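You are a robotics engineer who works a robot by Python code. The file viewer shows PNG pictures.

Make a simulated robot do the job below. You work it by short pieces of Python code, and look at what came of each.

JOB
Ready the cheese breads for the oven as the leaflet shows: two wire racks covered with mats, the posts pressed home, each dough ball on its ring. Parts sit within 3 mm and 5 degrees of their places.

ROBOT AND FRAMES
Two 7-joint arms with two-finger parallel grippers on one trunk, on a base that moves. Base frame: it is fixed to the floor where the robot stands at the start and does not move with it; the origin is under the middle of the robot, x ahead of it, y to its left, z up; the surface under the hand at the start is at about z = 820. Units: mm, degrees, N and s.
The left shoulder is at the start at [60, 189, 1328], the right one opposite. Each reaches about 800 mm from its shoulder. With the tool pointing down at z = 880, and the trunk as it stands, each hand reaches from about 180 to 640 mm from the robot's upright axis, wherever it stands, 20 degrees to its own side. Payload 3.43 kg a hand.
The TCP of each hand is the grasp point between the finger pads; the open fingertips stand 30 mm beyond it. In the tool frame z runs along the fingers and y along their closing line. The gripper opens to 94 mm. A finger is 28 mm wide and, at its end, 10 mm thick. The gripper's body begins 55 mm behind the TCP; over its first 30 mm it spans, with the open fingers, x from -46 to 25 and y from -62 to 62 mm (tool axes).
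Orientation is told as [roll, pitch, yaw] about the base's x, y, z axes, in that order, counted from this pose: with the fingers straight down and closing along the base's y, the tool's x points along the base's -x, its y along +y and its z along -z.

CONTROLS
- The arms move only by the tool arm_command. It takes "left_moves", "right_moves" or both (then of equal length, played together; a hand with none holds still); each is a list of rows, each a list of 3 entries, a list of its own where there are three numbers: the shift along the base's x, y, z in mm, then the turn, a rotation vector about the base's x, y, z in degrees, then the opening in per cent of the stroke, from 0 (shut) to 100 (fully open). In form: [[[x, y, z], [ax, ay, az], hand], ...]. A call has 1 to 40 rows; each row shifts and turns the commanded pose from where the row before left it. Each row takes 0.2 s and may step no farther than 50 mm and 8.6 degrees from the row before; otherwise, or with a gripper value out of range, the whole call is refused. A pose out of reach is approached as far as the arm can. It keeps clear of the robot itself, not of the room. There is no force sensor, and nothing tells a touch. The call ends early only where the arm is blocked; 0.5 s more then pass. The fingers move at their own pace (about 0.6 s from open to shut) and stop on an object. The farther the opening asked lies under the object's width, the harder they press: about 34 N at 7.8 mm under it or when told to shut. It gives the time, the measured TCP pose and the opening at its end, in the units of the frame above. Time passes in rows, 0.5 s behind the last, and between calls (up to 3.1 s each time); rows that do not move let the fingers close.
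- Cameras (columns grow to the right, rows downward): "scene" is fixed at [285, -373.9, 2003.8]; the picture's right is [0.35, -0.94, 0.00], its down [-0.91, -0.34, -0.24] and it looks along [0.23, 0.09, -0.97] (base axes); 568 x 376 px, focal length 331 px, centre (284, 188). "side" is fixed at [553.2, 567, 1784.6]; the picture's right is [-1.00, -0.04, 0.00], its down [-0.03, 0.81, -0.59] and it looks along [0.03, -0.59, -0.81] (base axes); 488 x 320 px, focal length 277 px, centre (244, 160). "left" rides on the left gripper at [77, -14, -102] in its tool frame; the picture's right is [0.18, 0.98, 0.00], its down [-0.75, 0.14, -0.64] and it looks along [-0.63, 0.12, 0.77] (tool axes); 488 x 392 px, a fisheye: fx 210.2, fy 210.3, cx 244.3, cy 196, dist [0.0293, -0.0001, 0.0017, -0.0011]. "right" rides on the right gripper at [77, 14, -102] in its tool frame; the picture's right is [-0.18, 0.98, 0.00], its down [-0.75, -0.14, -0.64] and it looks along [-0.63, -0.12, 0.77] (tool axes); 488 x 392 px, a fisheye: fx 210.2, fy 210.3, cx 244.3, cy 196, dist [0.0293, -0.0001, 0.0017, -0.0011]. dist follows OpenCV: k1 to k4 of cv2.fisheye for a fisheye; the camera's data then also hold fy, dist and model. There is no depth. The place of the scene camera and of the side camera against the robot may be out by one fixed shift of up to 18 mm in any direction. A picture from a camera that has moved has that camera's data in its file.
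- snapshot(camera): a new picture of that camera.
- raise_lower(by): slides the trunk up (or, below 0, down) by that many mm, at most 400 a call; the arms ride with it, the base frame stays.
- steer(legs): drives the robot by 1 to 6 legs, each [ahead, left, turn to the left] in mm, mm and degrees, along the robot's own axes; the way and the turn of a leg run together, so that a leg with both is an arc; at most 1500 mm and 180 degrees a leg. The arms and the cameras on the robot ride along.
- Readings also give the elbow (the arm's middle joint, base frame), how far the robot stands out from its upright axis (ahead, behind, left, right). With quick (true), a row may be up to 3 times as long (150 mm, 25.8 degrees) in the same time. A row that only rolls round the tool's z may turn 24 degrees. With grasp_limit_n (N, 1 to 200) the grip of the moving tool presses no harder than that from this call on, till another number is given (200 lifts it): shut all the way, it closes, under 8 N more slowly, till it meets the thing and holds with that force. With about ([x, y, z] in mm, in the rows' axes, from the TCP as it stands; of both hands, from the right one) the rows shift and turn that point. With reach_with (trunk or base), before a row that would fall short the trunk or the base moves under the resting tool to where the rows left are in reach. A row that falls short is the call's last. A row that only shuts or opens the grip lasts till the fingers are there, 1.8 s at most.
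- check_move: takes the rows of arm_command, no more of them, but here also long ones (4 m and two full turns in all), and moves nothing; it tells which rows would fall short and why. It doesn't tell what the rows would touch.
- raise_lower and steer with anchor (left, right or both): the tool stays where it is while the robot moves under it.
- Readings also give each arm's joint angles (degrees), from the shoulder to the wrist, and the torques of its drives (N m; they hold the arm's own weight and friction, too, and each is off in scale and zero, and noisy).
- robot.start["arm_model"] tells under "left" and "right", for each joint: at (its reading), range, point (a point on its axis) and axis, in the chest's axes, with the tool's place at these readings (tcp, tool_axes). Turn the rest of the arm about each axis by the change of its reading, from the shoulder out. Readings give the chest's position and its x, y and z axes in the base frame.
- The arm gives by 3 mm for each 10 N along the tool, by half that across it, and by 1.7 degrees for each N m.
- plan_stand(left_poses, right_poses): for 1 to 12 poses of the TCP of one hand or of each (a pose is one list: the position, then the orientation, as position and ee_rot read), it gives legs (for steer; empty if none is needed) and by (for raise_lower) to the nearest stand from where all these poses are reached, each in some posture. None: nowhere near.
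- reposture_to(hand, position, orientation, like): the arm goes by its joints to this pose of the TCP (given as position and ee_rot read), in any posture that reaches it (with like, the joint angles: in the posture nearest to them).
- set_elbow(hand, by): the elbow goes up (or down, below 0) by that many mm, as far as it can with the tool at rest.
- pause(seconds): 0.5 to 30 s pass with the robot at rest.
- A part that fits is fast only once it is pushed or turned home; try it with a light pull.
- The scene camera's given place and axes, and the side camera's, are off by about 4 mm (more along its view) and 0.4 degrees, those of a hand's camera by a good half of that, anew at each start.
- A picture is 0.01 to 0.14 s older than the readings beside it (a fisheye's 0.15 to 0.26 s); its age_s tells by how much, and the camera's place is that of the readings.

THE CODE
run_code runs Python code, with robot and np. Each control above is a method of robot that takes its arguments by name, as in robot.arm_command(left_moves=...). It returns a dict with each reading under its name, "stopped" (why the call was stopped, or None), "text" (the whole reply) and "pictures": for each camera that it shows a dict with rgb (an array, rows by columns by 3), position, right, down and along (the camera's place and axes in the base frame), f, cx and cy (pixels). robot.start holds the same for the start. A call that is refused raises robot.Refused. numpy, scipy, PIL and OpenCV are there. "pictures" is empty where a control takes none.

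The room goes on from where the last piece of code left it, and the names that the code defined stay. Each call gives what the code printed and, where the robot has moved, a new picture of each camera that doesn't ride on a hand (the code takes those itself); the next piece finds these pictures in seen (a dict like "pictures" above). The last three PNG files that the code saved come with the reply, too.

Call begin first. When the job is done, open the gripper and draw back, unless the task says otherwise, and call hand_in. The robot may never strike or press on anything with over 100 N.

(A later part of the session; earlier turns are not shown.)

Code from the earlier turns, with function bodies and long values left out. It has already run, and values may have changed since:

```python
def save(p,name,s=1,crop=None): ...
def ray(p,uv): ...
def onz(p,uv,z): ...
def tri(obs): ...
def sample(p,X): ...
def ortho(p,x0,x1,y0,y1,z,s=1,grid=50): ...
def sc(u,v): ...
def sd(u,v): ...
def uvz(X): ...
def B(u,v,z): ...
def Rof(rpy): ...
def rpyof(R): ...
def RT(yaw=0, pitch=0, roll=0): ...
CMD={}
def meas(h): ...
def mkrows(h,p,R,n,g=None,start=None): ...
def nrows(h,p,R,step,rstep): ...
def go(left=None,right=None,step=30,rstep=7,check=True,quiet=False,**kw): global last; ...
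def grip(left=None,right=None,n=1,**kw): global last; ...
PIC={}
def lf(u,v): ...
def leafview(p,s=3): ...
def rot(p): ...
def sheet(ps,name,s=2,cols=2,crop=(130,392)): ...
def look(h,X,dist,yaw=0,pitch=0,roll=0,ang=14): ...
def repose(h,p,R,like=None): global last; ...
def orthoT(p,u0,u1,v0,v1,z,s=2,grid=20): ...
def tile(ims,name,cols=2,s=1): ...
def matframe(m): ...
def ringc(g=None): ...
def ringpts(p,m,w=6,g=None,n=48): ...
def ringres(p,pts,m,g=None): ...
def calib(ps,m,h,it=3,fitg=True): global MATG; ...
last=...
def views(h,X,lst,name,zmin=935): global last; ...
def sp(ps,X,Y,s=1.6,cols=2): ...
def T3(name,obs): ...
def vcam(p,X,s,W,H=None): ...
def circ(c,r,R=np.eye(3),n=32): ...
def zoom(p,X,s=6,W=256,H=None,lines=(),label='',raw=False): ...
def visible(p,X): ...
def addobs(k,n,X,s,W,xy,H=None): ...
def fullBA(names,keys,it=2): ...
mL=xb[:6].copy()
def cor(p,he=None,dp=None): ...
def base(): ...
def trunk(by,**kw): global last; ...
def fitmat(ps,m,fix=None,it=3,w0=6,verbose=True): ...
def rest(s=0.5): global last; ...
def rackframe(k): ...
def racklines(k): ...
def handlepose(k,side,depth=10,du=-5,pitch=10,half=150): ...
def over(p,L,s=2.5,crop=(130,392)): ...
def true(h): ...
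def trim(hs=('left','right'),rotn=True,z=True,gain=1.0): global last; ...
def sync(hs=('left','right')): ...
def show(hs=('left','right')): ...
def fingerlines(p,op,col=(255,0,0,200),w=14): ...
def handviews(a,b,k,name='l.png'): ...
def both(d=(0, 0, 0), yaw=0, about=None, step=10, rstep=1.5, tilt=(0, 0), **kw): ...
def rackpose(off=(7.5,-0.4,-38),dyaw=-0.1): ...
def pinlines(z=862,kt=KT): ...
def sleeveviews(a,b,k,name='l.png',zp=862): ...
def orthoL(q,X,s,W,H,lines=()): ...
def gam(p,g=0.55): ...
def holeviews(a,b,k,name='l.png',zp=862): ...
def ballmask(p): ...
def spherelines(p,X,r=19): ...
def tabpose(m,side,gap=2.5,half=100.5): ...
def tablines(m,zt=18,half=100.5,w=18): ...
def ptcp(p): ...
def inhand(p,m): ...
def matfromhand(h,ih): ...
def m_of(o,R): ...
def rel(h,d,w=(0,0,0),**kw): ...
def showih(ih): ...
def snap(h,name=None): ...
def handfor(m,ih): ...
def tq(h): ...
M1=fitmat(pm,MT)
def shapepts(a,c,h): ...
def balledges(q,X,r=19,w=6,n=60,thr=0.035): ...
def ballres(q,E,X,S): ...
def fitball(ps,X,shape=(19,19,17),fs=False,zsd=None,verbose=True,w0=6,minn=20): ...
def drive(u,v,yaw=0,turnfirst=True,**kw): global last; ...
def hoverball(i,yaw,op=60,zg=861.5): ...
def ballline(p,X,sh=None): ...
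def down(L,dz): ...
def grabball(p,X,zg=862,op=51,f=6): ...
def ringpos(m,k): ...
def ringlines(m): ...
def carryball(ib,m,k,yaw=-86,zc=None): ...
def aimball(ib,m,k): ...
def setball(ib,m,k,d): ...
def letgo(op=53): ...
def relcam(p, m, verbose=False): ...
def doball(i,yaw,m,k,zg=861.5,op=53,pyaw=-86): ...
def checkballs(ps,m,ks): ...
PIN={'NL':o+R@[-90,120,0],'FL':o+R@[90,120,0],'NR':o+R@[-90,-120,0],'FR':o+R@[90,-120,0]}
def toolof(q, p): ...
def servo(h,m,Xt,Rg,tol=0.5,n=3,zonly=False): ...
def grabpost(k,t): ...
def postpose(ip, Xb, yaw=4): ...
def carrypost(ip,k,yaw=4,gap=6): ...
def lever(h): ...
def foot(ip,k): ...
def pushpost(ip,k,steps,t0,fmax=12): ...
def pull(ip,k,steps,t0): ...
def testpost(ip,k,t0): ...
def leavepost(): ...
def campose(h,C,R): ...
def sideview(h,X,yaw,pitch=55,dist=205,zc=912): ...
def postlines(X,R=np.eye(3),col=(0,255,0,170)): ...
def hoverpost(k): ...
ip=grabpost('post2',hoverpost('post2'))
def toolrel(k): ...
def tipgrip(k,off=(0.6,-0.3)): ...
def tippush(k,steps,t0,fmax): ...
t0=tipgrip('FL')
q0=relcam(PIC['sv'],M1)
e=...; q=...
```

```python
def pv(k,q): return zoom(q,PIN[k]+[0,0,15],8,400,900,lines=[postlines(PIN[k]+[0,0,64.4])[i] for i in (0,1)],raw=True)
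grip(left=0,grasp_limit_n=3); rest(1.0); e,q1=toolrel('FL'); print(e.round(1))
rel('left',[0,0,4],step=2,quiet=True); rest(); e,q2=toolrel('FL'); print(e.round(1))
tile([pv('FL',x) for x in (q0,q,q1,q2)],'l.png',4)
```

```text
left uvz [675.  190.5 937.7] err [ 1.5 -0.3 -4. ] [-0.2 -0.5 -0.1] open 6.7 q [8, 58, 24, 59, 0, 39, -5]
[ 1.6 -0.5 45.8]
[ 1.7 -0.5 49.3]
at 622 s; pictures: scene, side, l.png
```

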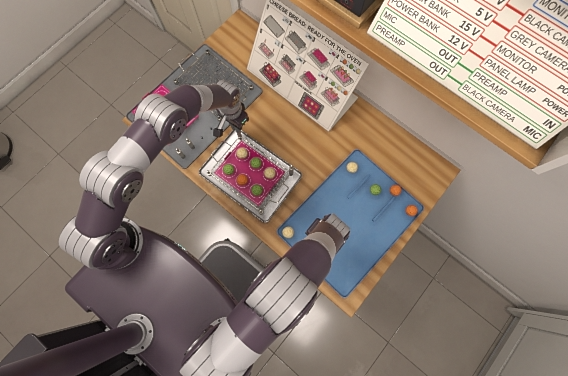

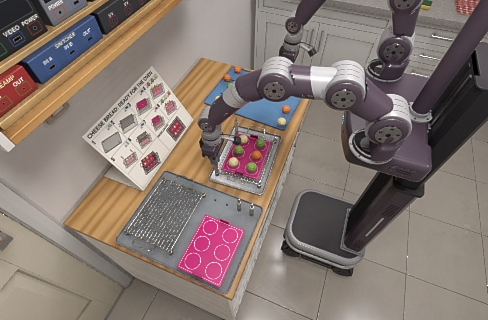

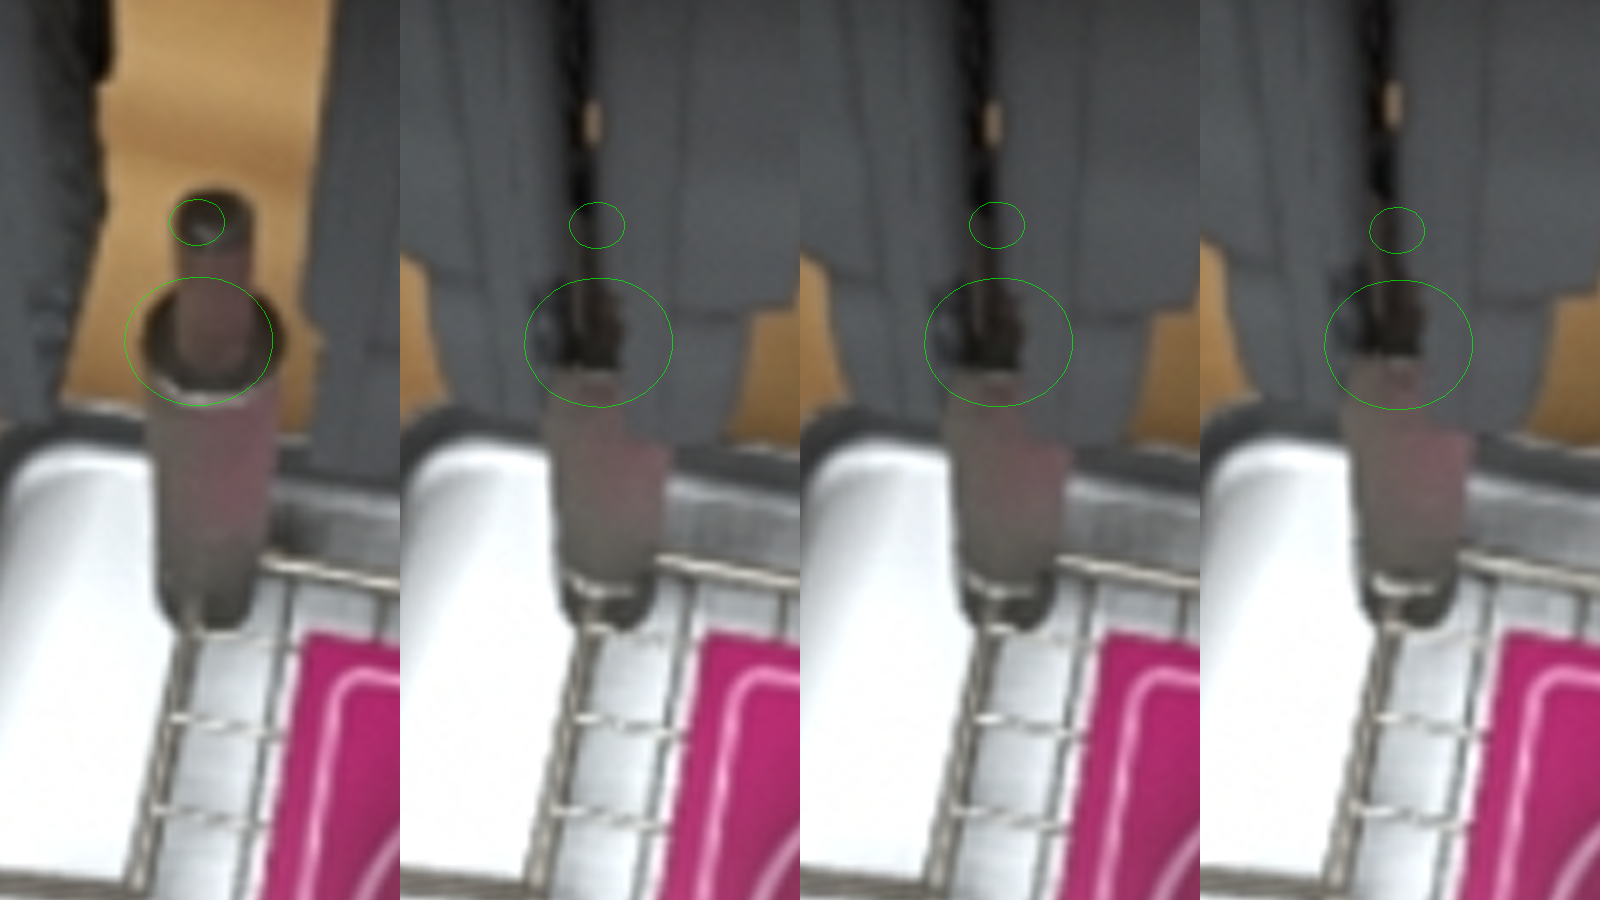

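```python
rel('left',B(-0.7,0,-5),step=2,quiet=True); rest(); t0=tq('left')
tot,q=tippush('FL',[2,2,2,4,4,4,2,2],t0,28)
def lighttest(k,back,lim=3):
    rel('left',[0,0,back],step=3,quiet=True); rest()
    grip(left=20,grasp_limit_n=200); rest(); e,qa=toolrel(k); print('open: tips',e.round(1))
    rel('left',[0,0,max(44-e[2],0.5)],quiet=True); grip(left=0,grasp_limit_n=lim); rest(); e,qb=toolrel(k); print('closed: tips',e.round(1)); t1=tq('left')
    for i in range(3):
        rel('left',[0,0,2.5],step=1.3,quiet=True); rest(); e,qc=toolrel(k); print(' pull: tips',e.round(1),'force',round((tq('left')[1]-t1[1])/lever('left'),1))
    tile([pv(k,x) for x in (qa,qb,qc)],'l.png',3)
    return e
e=lighttest('FL',tot-6)
```

```text
down 2 tips [ 1.4 -0.5 41.9] force 0.4 open 6.7
down 4 tips [ 1.4 -0.6 41.5] force 3.4 open 6.7
down 6 tips [ 1.3 -0.7 41.6] force 6.7 open 6.7
down 10 tips [ 1.4 -0.7 41.5] force 13.4 open 6.7
down 14 tips [ 1.3 -0.7 41.6] force 21.5 open 6.7
down 18 tips [ 1.3 -0.8 41.6] force 30.1 open 6.7
left uvz [673.8 191.5 930. ] err [ 0.9  0.6 -4.7] [ 0.  -0.6 -0.1] open 18.9 q [8, 59, 24, 59, 0, 38, -5]
open: tips [ 1.  -0.3 37.7]
left uvz [674.6 191.  936.4] err [ 1.8  0.2 -4.6] [ 0.1 -0.6 -0.1] open 7.2 q [8, 58, 24, 59, 0, 39, -5]
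closed: tips [ 1.3 -0.6 44.1]
 pull: tips [ 1.4 -0.6 44.1] force -4.3
 pull: tips [ 1.5 -0.  48.1] force -1.2
 pull: tips [ 1.7 -0.1 50.7] force -0.6
at 638 s; pictures: scene, side, l.png
```

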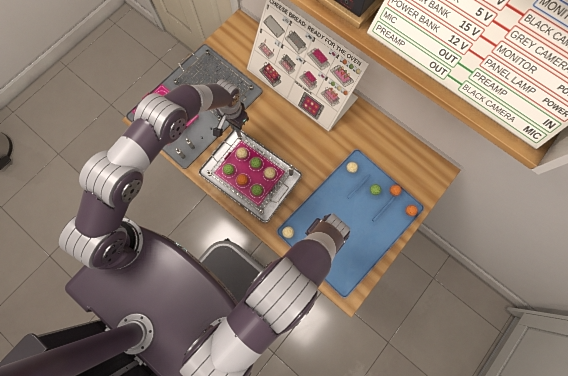

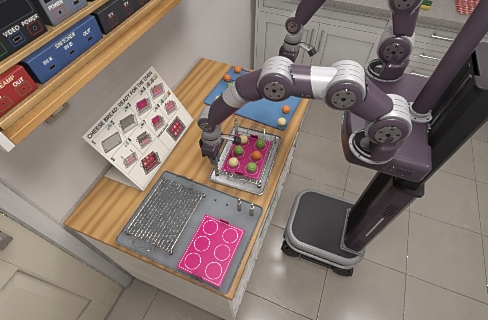

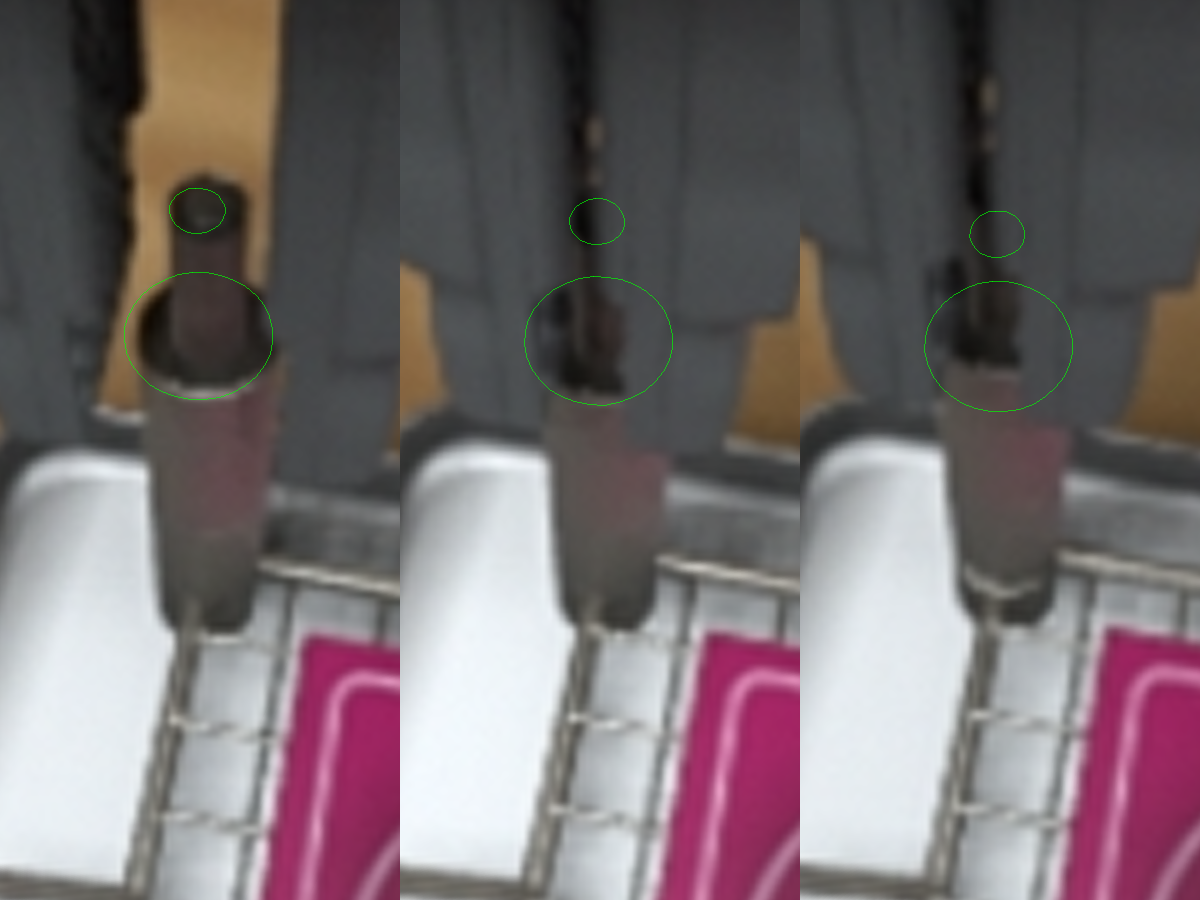

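```python
def lighttest(k):
    grip(left=22,grasp_limit_n=200); rest(); e,qa=toolrel(k)
    rel('left',[0,0,44.5-e[2]],quiet=True,step=3); rest(); grip(left=0,grasp_limit_n=8); rest(); e0,qb=toolrel(k); t1=tq('left')
    rel('left',[0,0,1.9],step=1,quiet=True); rest(); e,qc=toolrel(k); f=(tq('left')[1]-t1[1])/lever('left')
    print('TEST',k,'tips',e0.round(1),'->',e.round(1),'force',round(f,1))
    rel('left',[0,0,-4],step=1.5,quiet=True); rest(); print(' back',toolrel(k)[0].round(1))
    grip(left=30,grasp_limit_n=200); rest(); e2,qd=toolrel(k)
    tile([pv(k,x) for x in (qa,qb,qc,qd)],'l.png',4)
    return e[2]-e0[2]
rel('left',B(-0.5,-0.4,-6.5),step=2,quiet=True); rest(); t0=tq('left')
tot,q=tippush('FL',[2,2,2,3,3,3,3,2,2],t0,24)
rel('left',[0,0,tot-4],step=3,quiet=True); rest()
lighttest('FL')
```

```text
down 2 tips [ 0.6 -0.5 43.8] force 2.2 open 7.2
down 4 tips [ 0.7 -0.5 43.8] force 5.9 open 7.2
down 6 tips [ 0.8 -0.7 43.8] force 9.9 open 7.2
down 9 tips [ 1.  -0.7 43.3] force 14.9 open 6.8
down 12 tips [ 1.3 -0.7 41.7] force 17.3 open 7.0
down 15 tips [ 1.2 -0.8 41.6] force 22.8 open 6.9
down 18 tips [ 1.3 -0.7 41.6] force 27.6 open 6.9
left uvz [674.7 191.4 933.1] err [ 2.4  0.9 -4.9] [-0.1 -0.6 -0.1] open 20.6 q [8, 58, 24, 59, 0, 38, -5]
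left uvz [674.1 190.7 937.4] err [ 1.8  0.2 -4.1] [ 0.  -0.6 -0.1] open 6.7 q [8, 58, 24, 59, 0, 38, -5]
TEST FL tips [ 0.2 -0.6 44.4] -> [ 0.3 -0.7 44.4] force -4.5
 back [ 0.2 -0.7 44.4]
left uvz [674.2 191.3 934.5] err [ 1.9  0.9 -4.9] [ 0.  -0.5 -0.1] open 27.8 q [8, 58, 24, 59, 0, 38, -5]
at 656 s; pictures: scene, side, l.png
```

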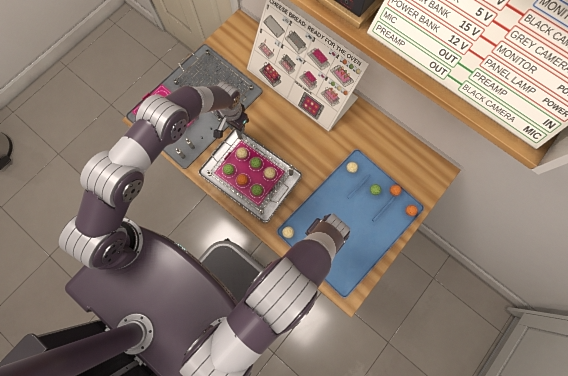

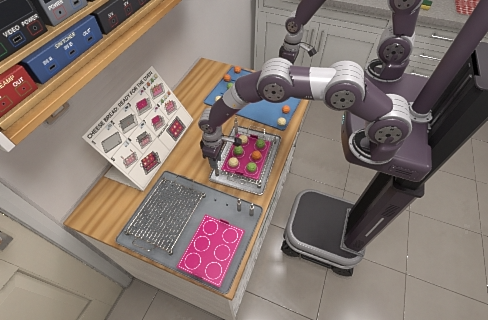

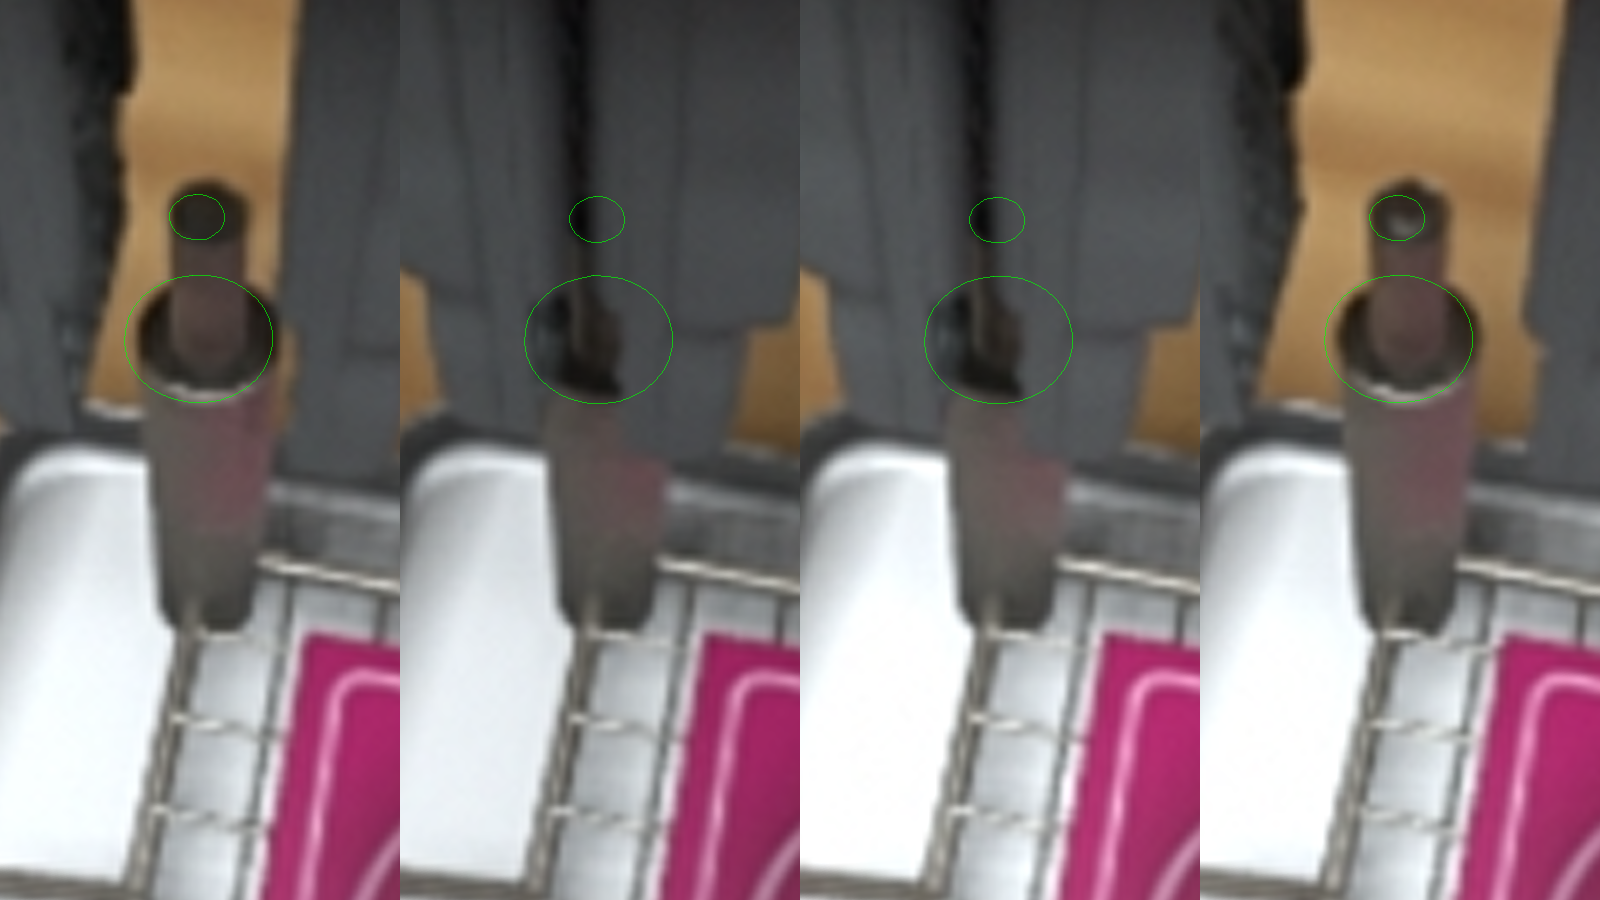

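```python
rel('left',[0,0,55],step=10,quiet=True); rest(); sync(['left'])
def overpost(k):
    go(left=(CMD['left'][0]*[1,1,0]+[0,0,990],None),quiet=True)
    go(left=(PIN[k]*[1,1,0]+[0,0,990],RT(4,0)),quiet=True)
    go(left=(PIN[k]*[1,1,0]+[0,0,966],RT(4,0)),quiet=True,step=12)
    servo('left',M1,PIN[k]*[1,1,0]+[0,0,966],RT(4,0),tol=1,n=2)
    rel('left',[0,0,-29],step=8,quiet=True)
    p,q,t,Rt=servo('left',M1,PIN[k]+B(0.5,-0.3,74.5),RT(4,0),tol=0.5,n=3); return q
qFR=overpost('FR')
lighttest('FR')
```

```text
servo [-0.3  1.3 -0.1] [ 0.23  0.21 -0.4 ]
 servo [-0.5  0.8  1.1] [-0.25 -0.17  0.08]
 servo [-0.6  0.1  0.5] [-0.27 -0.07  0.08]
 servo [-0.3 -0.3  0.6] [-0.27 -0.09  0.08]
left uvz [690.1 -48.  937. ] err [ 2.8  0.6 -0.4] [0.4 0.1 0. ] open 20.6 q [-18, 68, 17, 48, -1, 48, 22]
left uvz [689.4 -49.1 937.5] err [ 2.2 -0.5 -0.4] [0.1 0.  0. ] open 6.8 q [-18, 67, 17, 48, 0, 48, 22]
TEST FR tips [ 0.1 -0.2 44.8] -> [ 0.  -0.2 44.8] force -4.8
 back [-0.  -0.2 44.8]
left uvz [687.8 -48.5 933.2] err [ 0.5  0.1 -2.6] [ 0.  -0.1  0. ] open 27.6 q [-18, 67, 17, 48, 0, 47, 22]
at 675 s; pictures: scene, side, l.png
```

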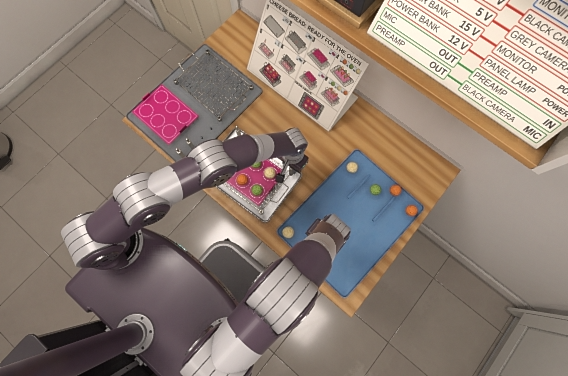

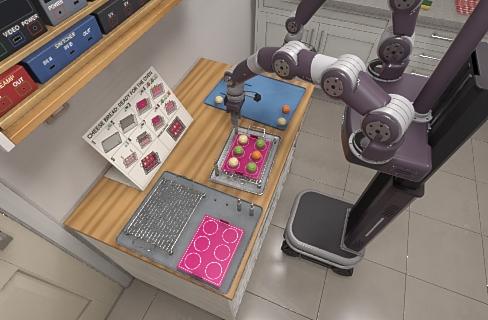

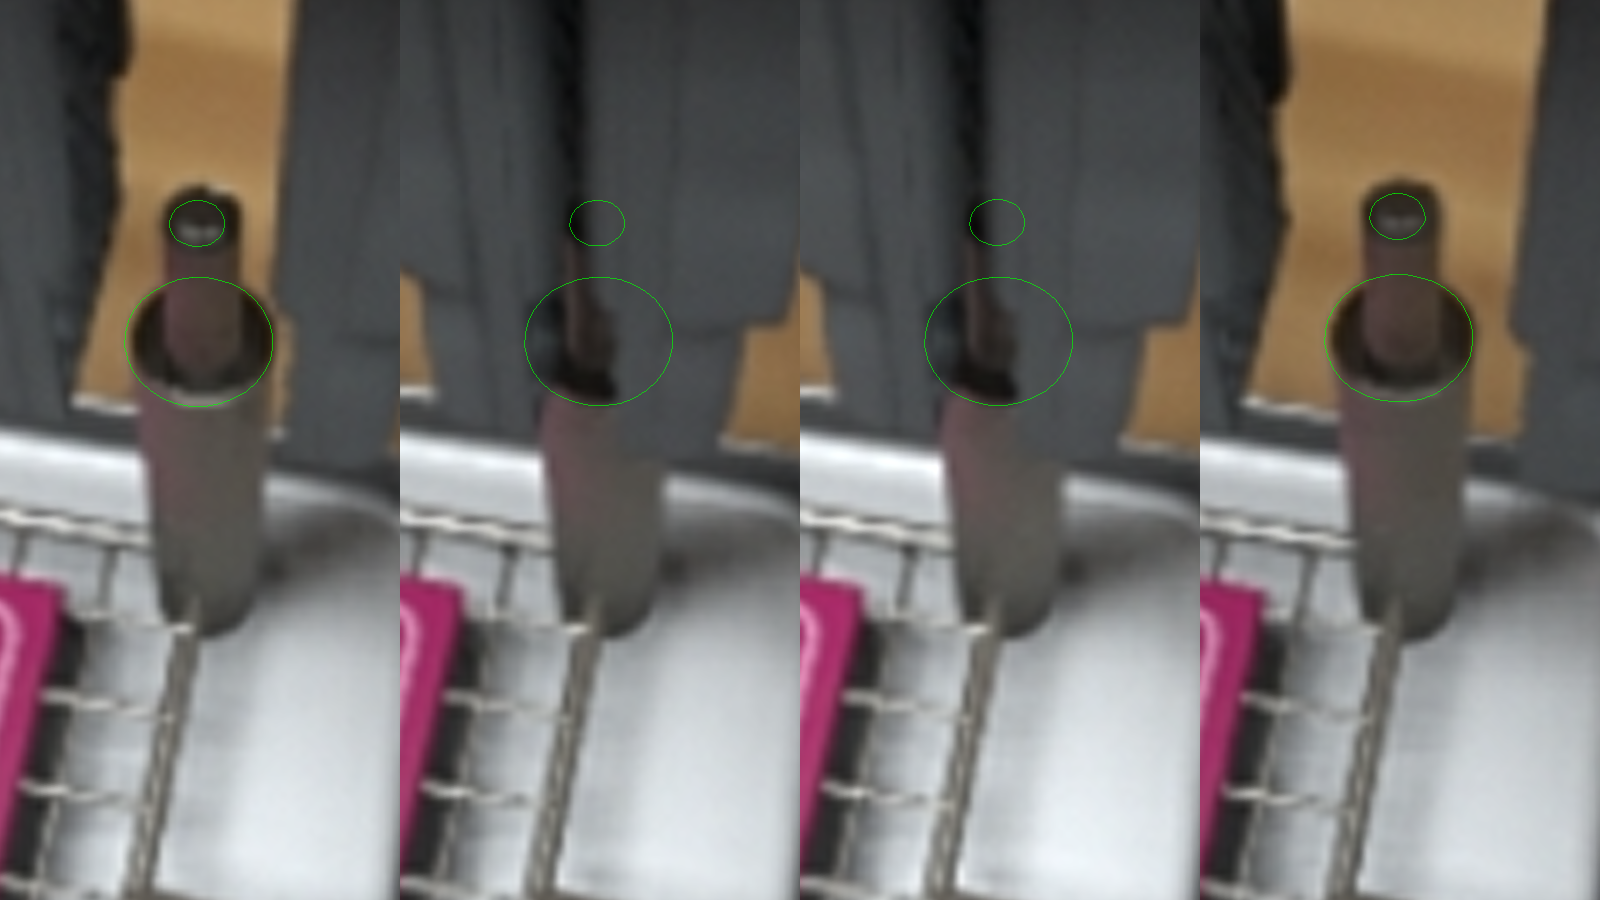

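```python
e,qa=toolrel('FR'); rel('left',[0,0,44.5-e[2]],quiet=True,step=3); rest(); grip(left=22); rest()
for s in (1.9,1.9,-4,1.9,1.9):
    e0,_=toolrel('FR'); t1=tq('left'); rel('left',[0,0,s],step=1,quiet=True); rest(); e,_=toolrel('FR')
    print(s,'moved',(e-e0).round(1),'force',round((tq('left')[1]-t1[1])/lever('left'),1)); 
```

```text
left uvz [688.9 -47.8 937.6] err [ 1.6  0.8 -0.8] [0.1 0.  0. ] open 20.9 q [-18, 67, 17, 49, 0, 47, 22]
1.9 moved [0.9 0.3 1.7] force 0.4
1.9 moved [-0.2 -0.4  1.5] force -0.2
-4 moved [-0.   0.6 -3.4] force 0.1
1.9 moved [ 0.2 -0.4  1.6] force -0.6
1.9 moved [-0.5 -1.   1.5] force 0.8
at 683 s; pictures: scene, side
```

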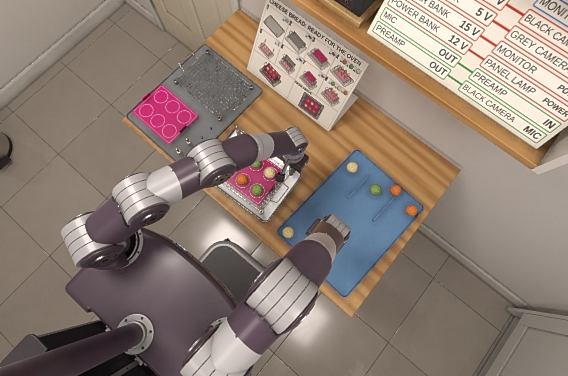

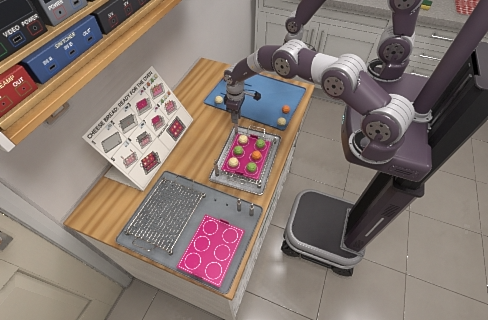

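```python
def tippress(k):
    servo('left',M1,PIN[k]+B(0.3,-0.3,73.5),RT(4,0),tol=0.5,n=2)
    grip(left=0,grasp_limit_n=8); rest(); t0=tq('left')
    tot,q=tippush(k,[3,3,3,3,2,2,2,2,2],t0,23)
    rel('left',[0,0,tot-3],step=3,quiet=True); rest()
    return lighttest(k)
dz=tippress('FR')
if dz<0.5: rel('left',[0,0,55],step=10,quiet=True); rest(); sync(['left'])
```

```text
servo [ 0.7 -0.1 -4.3] [-0.04 -0.13  0.12]
 servo [ 0.2 -0.3 -0.3] [-0.05 -0.12  0.11]
left uvz [689.6 -47.7 935.2] err [ 1.7  1.  -2.9] [-0.1  0.   0. ] open 6.8 q [-18, 67, 17, 48, 0, 47, 22]
down 3 tips [ 0.3 -0.1 43.8] force 4.4 open 6.7
down 6 tips [ 0.4 -0.1 43.7] force 11.3 open 6.7
down 9 tips [ 0.5 -0.2 43.3] force 14.2 open 6.9
down 12 tips [ 0.6 -0.2 41.8] force 18.5 open 6.7
down 14 tips [ 0.7 -0.3 41.8] force 21.2 open 6.8
down 16 tips [ 0.7 -0.3 41.7] force 23.8 open 6.8
left uvz [688.3 -48.  933.1] err [ 0.4  0.7 -2. ] [ 0.  -0.2  0. ] open 21.0 q [-18, 67, 17, 48, 0, 47, 22]
left uvz [689.2 -49.5 936. ] err [ 1.3 -0.8 -1.6] [0.2 0.1 0. ] open 7.1 q [-18, 68, 17, 48, 0, 48, 22]
TEST FR tips [ 0.1 -0.2 44. ] -> [ 0.  -0.2 43.9] force -3.6
 back [ 0.1 -0.2 43.9]
left uvz [688.9 -48.6 933. ] err [ 1.   0.1 -2.5] [0.1 0.  0. ] open 28.1 q [-18, 68, 17, 48, 0, 47, 22]
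at 704 s; pictures: scene, side, l.png
```

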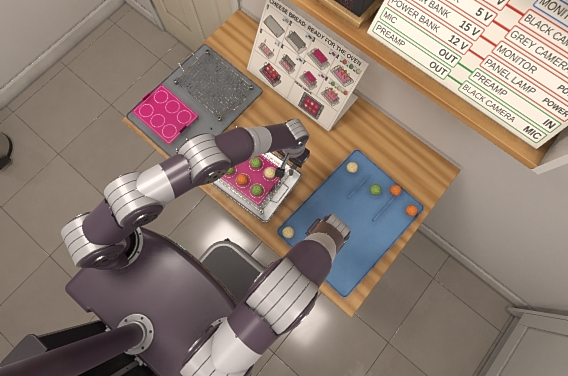

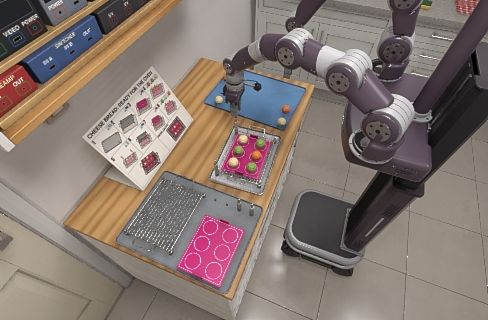

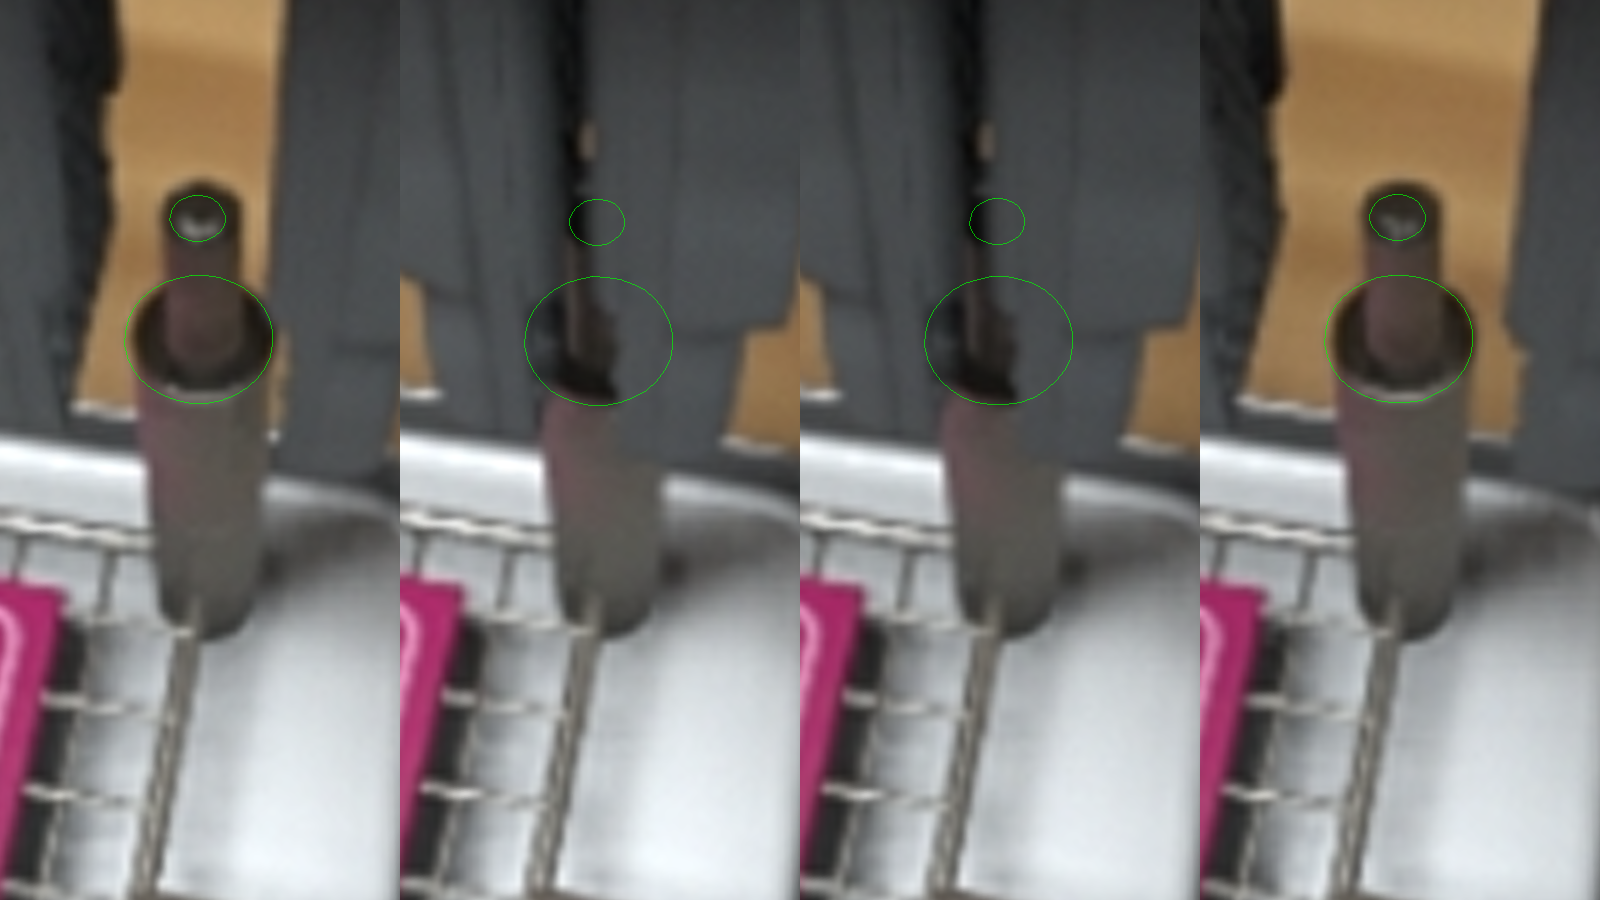

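```python
go(left=(B(640,150,1010),RT(0,0)))
drive(40,-70,0)
ip=grabpost('post1',hoverpost('post1'))
assert 14<last['left_opening']<17
carrypost(ip,'NR')
```

```text
left uvz [ 637.8  148.9 1013.1] err [-2.2 -1.1  3.1] [-0.2 -0.   0.4] open 28.1 q [4, 39, 28, 74, 0, 38, -4]
base [ 37.9 -73.    0.7] stands [561.0, 265.0, 267.0, 265.0] chest z 1259.0
left uvz [ 550.3  153.6 1011.7] err [0. 0. 0.] [0. 0. 0.] open 28.1 q [4, 39, 28, 75, 0, 38, -5]
right uvz [ 453.4 -275.1 1049.7] err [0. 0. 0.] [0. 0. 0.] open 18.8 q [3, 12, 44, 93, 0, 30, -3]
left uvz [ 551.   153.1 1011.9] err [ 0.7 -0.5  0.2] [0. 0. 0.] open 31.6 q [4, 39, 28, 74, 0, 38, -5]
left uvz [529.4 302.8 942.3] err [-0.   0.2  0.3] [ 0.   0.  -0.1] open 31.6 q [22, 52, 28, 66, 0, 34, -23]
mat [559.05 473.78 836.14  -1.26   0.26   0.11] n [272] rms 0.18
[ 0.1  0.7 35.5]
 servo [ 0.6 -0.1 -0.6] [ 0.21 -0.09  0.14]
left uvz [528.5 302.1 887.4] err [-0.9  0.2 -0.1] [-0.   0.1 -0. ] open 15.6 q [22, 60, 28, 60, 0, 31, -23]
left uvz [528.5 302.3 887.4] err [-0.8  0.4 -0.1] [-0.   0.2 -0. ] open 15.0 q [22, 61, 28, 60, 0, 32, -23]
left uvz [528.5 302.3 887.4] err [-0.8  0.4 -0.1] [-0.   0.2 -0. ] open 15.0 q [22, 61, 28, 60, 0, 32, -23]
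post in hand [ -0.1  -0.4 -19. ]
left uvz [529.7 301.5 913.3] err [ 0.4 -0.4  0.8] [-0.1  0.2 -0.1] open 15.0 q [22, 56, 28, 63, 0, 33, -23]
 servo [0.9 0.6 0.4] [ 0.09  0.06 -0.39]
 servo [-0.3  1.2 -0.1] [-0.02 -0.04  0.11]
 servo [-0.7  1.1 -0.3] [ 0.03 -0.03  0.1 ]
 servo [-1.  -0.6  0. ] [ 0.06 -0.04  0.1 ]
 servo [ 0.1 -0.5 -0.7] [0.19 0.03 0.12]
 servo [ 0.1 -0.5 -0.7] [0.19 0.04 0.13]
 servo [-0.5  0.9  0.9] [-0.   -0.12  0.1 ]
 servo [-0.5  0.9  0.8] [ 0.01 -0.13  0.1 ]
left uvz [508.5 -60.5 931.5] err [ 0.7 -0.2  0.3] [-0.1 -0.2  0. ] open 15.0 q [-24, 49, 31, 70, 0, 30, 27]
at 735 s; pictures: scene, side, g.png, l.png, l2.png
```

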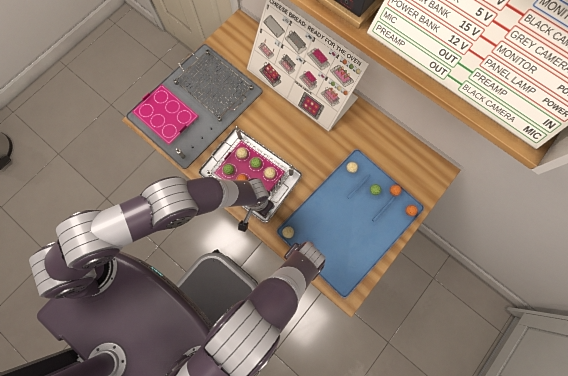

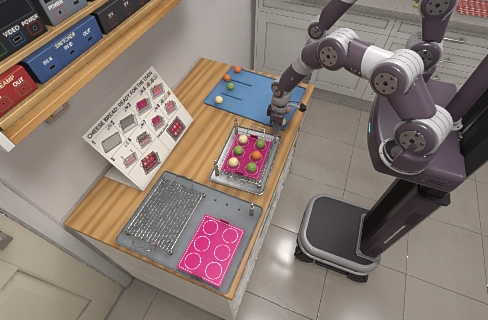

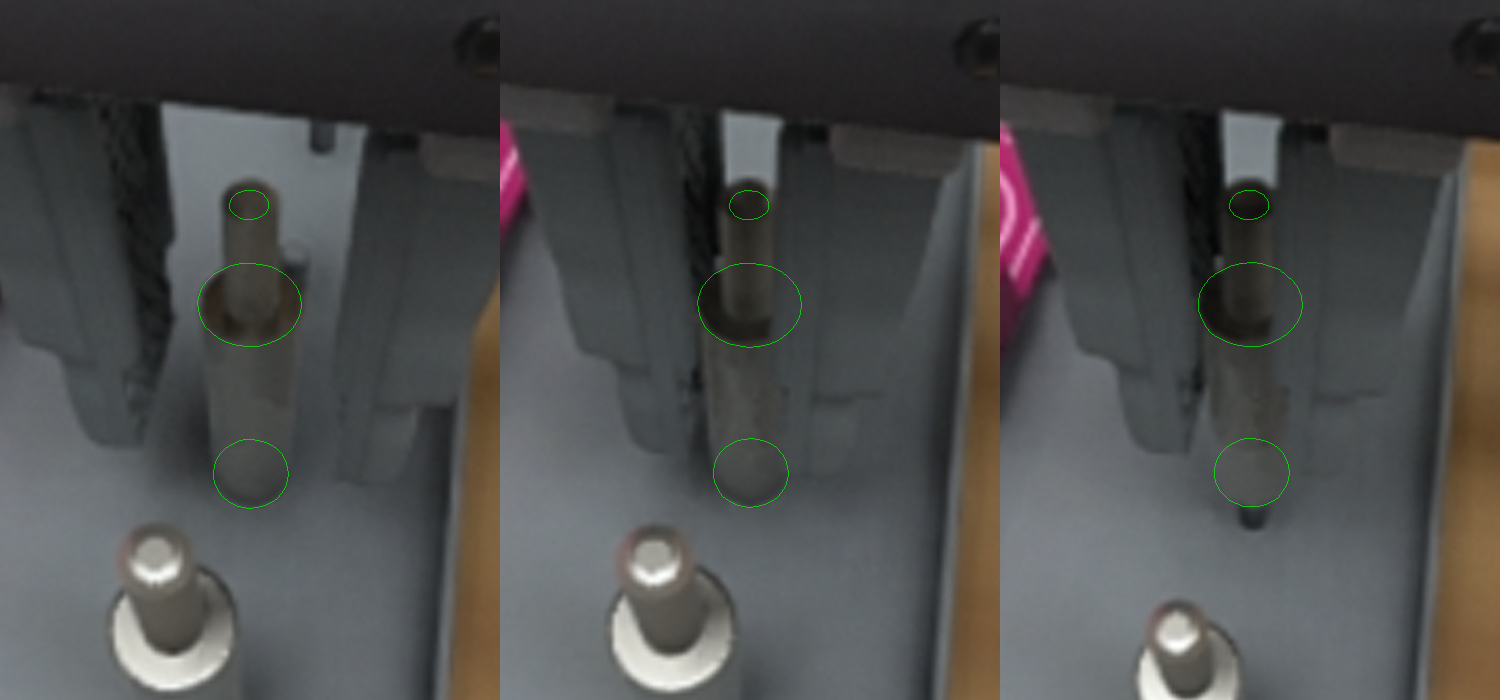

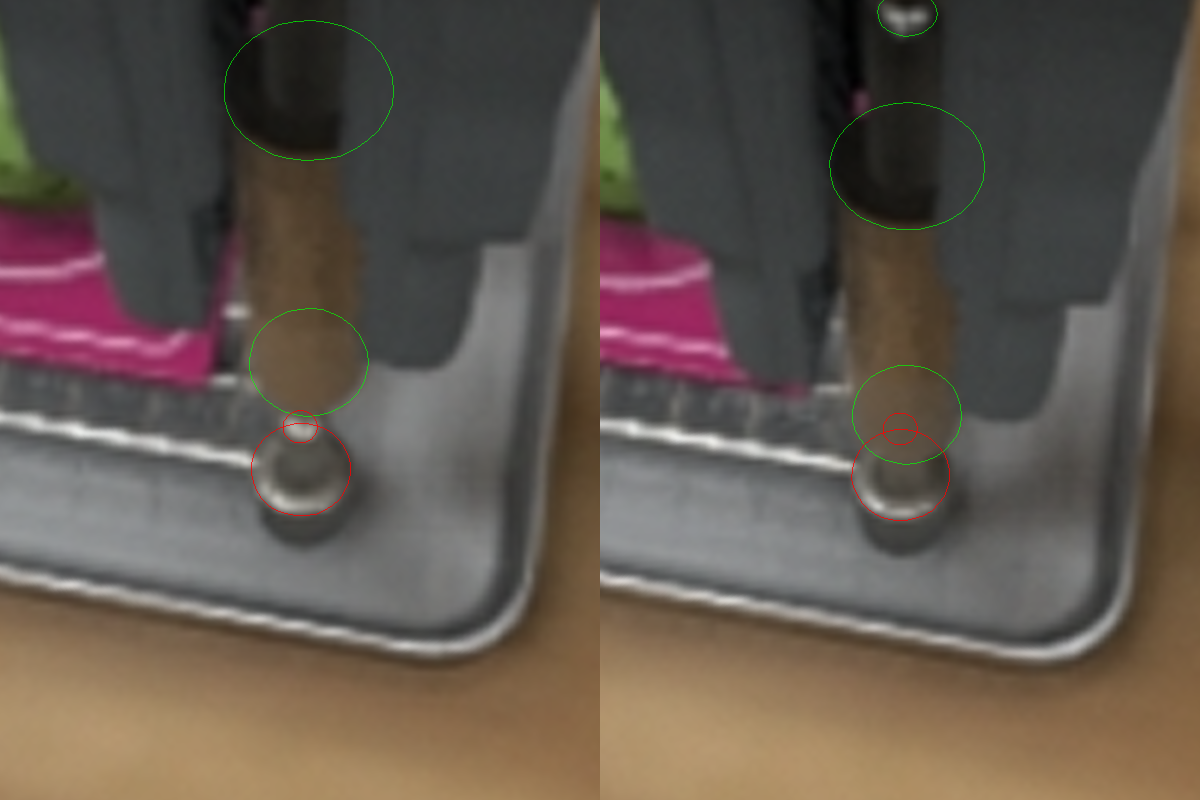

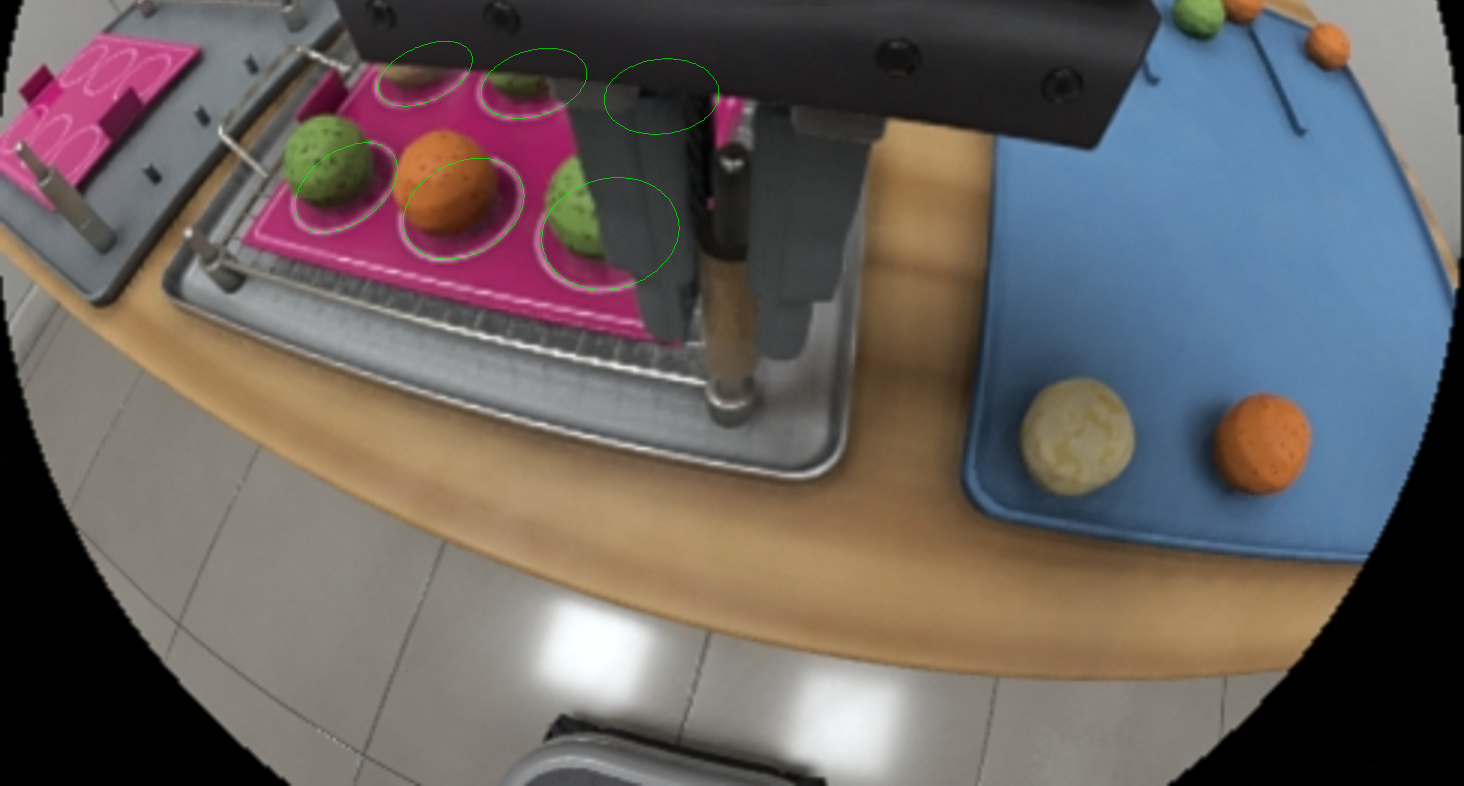

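```python
rel('left',B(-0.3,0.3,-3),step=2,quiet=True); rest(); t0=tq('left'); print(foot(ip,'NR')[0].round(1))
e,f=pushpost(ip,'NR',[3,3,3,4,4,3,2,2,2,2],t0,fmax=9)
assert e[2]<-16.5
def finishpost(k,f):
    rel('left',[0,0,max(f-2,0)/2],quiet=True); rest(); grip(left=28); rest()
    e,q=toolrel(k); rel('left',[0,0,43.5-e[2]],step=8,quiet=True)
    dz=tippress(k)
    if dz<0.5: rel('left',[0,0,55],step=10,quiet=True); rest(); sync(['left'])
    return dz
finishpost('NR',f)
```

```text
[-0.8 -0.1  1.3]
down 3 foot [-0.5 -0.1  0.4] force 3.0 open 15.0
down 3 foot [ 0.3 -0.2 -3.7] force 2.7 open 15.0
down 3 foot [ 0.2 -0.2 -6.4] force 2.8 open 15.0
down 4 foot [ 0.2 -0.2 -9.7] force 5.2 open 15.0
down 4 foot [  0.4  -0.2 -12.9] force 2.8 open 15.0
down 3 foot [  0.3  -0.2 -16.3] force 3.8 open 15.0
down 2 foot [  0.8  -0.3 -18.8] force 2.9 open 15.0
down 2 foot [  0.9  -0.2 -18.9] force 7.2 open 15.0
down 2 foot [  0.8  -0.3 -18.8] force 10.7 open 15.0
left uvz [506.6 -57.8 907.9] err [-0.9  2.2  1.3] [-0.1 -0.3  0.1] open 25.7 q [-24, 53, 31, 68, 0, 28, 27]
 servo [ 1.8 -2.1 -0.2] [ 0.07 -0.19  0.06]
 servo [0.1 0.8 0.6] [-0.04 -0.04  0.07]
 servo [-0.8  0.3  0.2] [ 0.07 -0.14  0.07]
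left uvz [509.2 -59.3 936.8] err [-0.   1.9  1.3] [ 0.2 -0.1  0. ] open 7.4 q [-24, 48, 31, 70, 0, 30, 27]
down 3 tips [ 0.8  0.1 42.5] force 5.2 open 7.2
down 6 tips [ 0.9 -0.1 41.4] force 7.0 open 7.7
down 9 tips [ 1.  -0.1 41.3] force 11.2 open 7.7
down 12 tips [ 1.  -0.2 41.2] force 16.6 open 7.7
down 14 tips [ 1.  -0.1 41. ] force 20.5 open 7.7
down 16 tips [ 1.  -0.1 40.9] force 23.9 open 7.6
left uvz [508.8 -61.2 934.1] err [-0.4  0.1  1.6] [ 0.2 -0.   0. ] open 20.5 q [-24, 49, 31, 70, 0, 30, 27]
left uvz [509.2 -59.2 937.5] err [-0.1  2.   1.9] [ 0.1 -0.1 -0.1] open 7.0 q [-24, 48, 31, 70, 0, 30, 27]
TEST NR tips [ 1.4  0.1 44.1] -> [ 1.4  0.1 44. ] force -4.8
 back [ 1.3  0.1 44.3]
left uvz [507.5 -61.5 933.8] err [-1.7 -0.3  0.3] [ 0.2 -0.1 -0.1] open 27.6 q [-24, 49, 31, 70, 0, 30, 27]
at 773 s; pictures: scene, side, l.png
```

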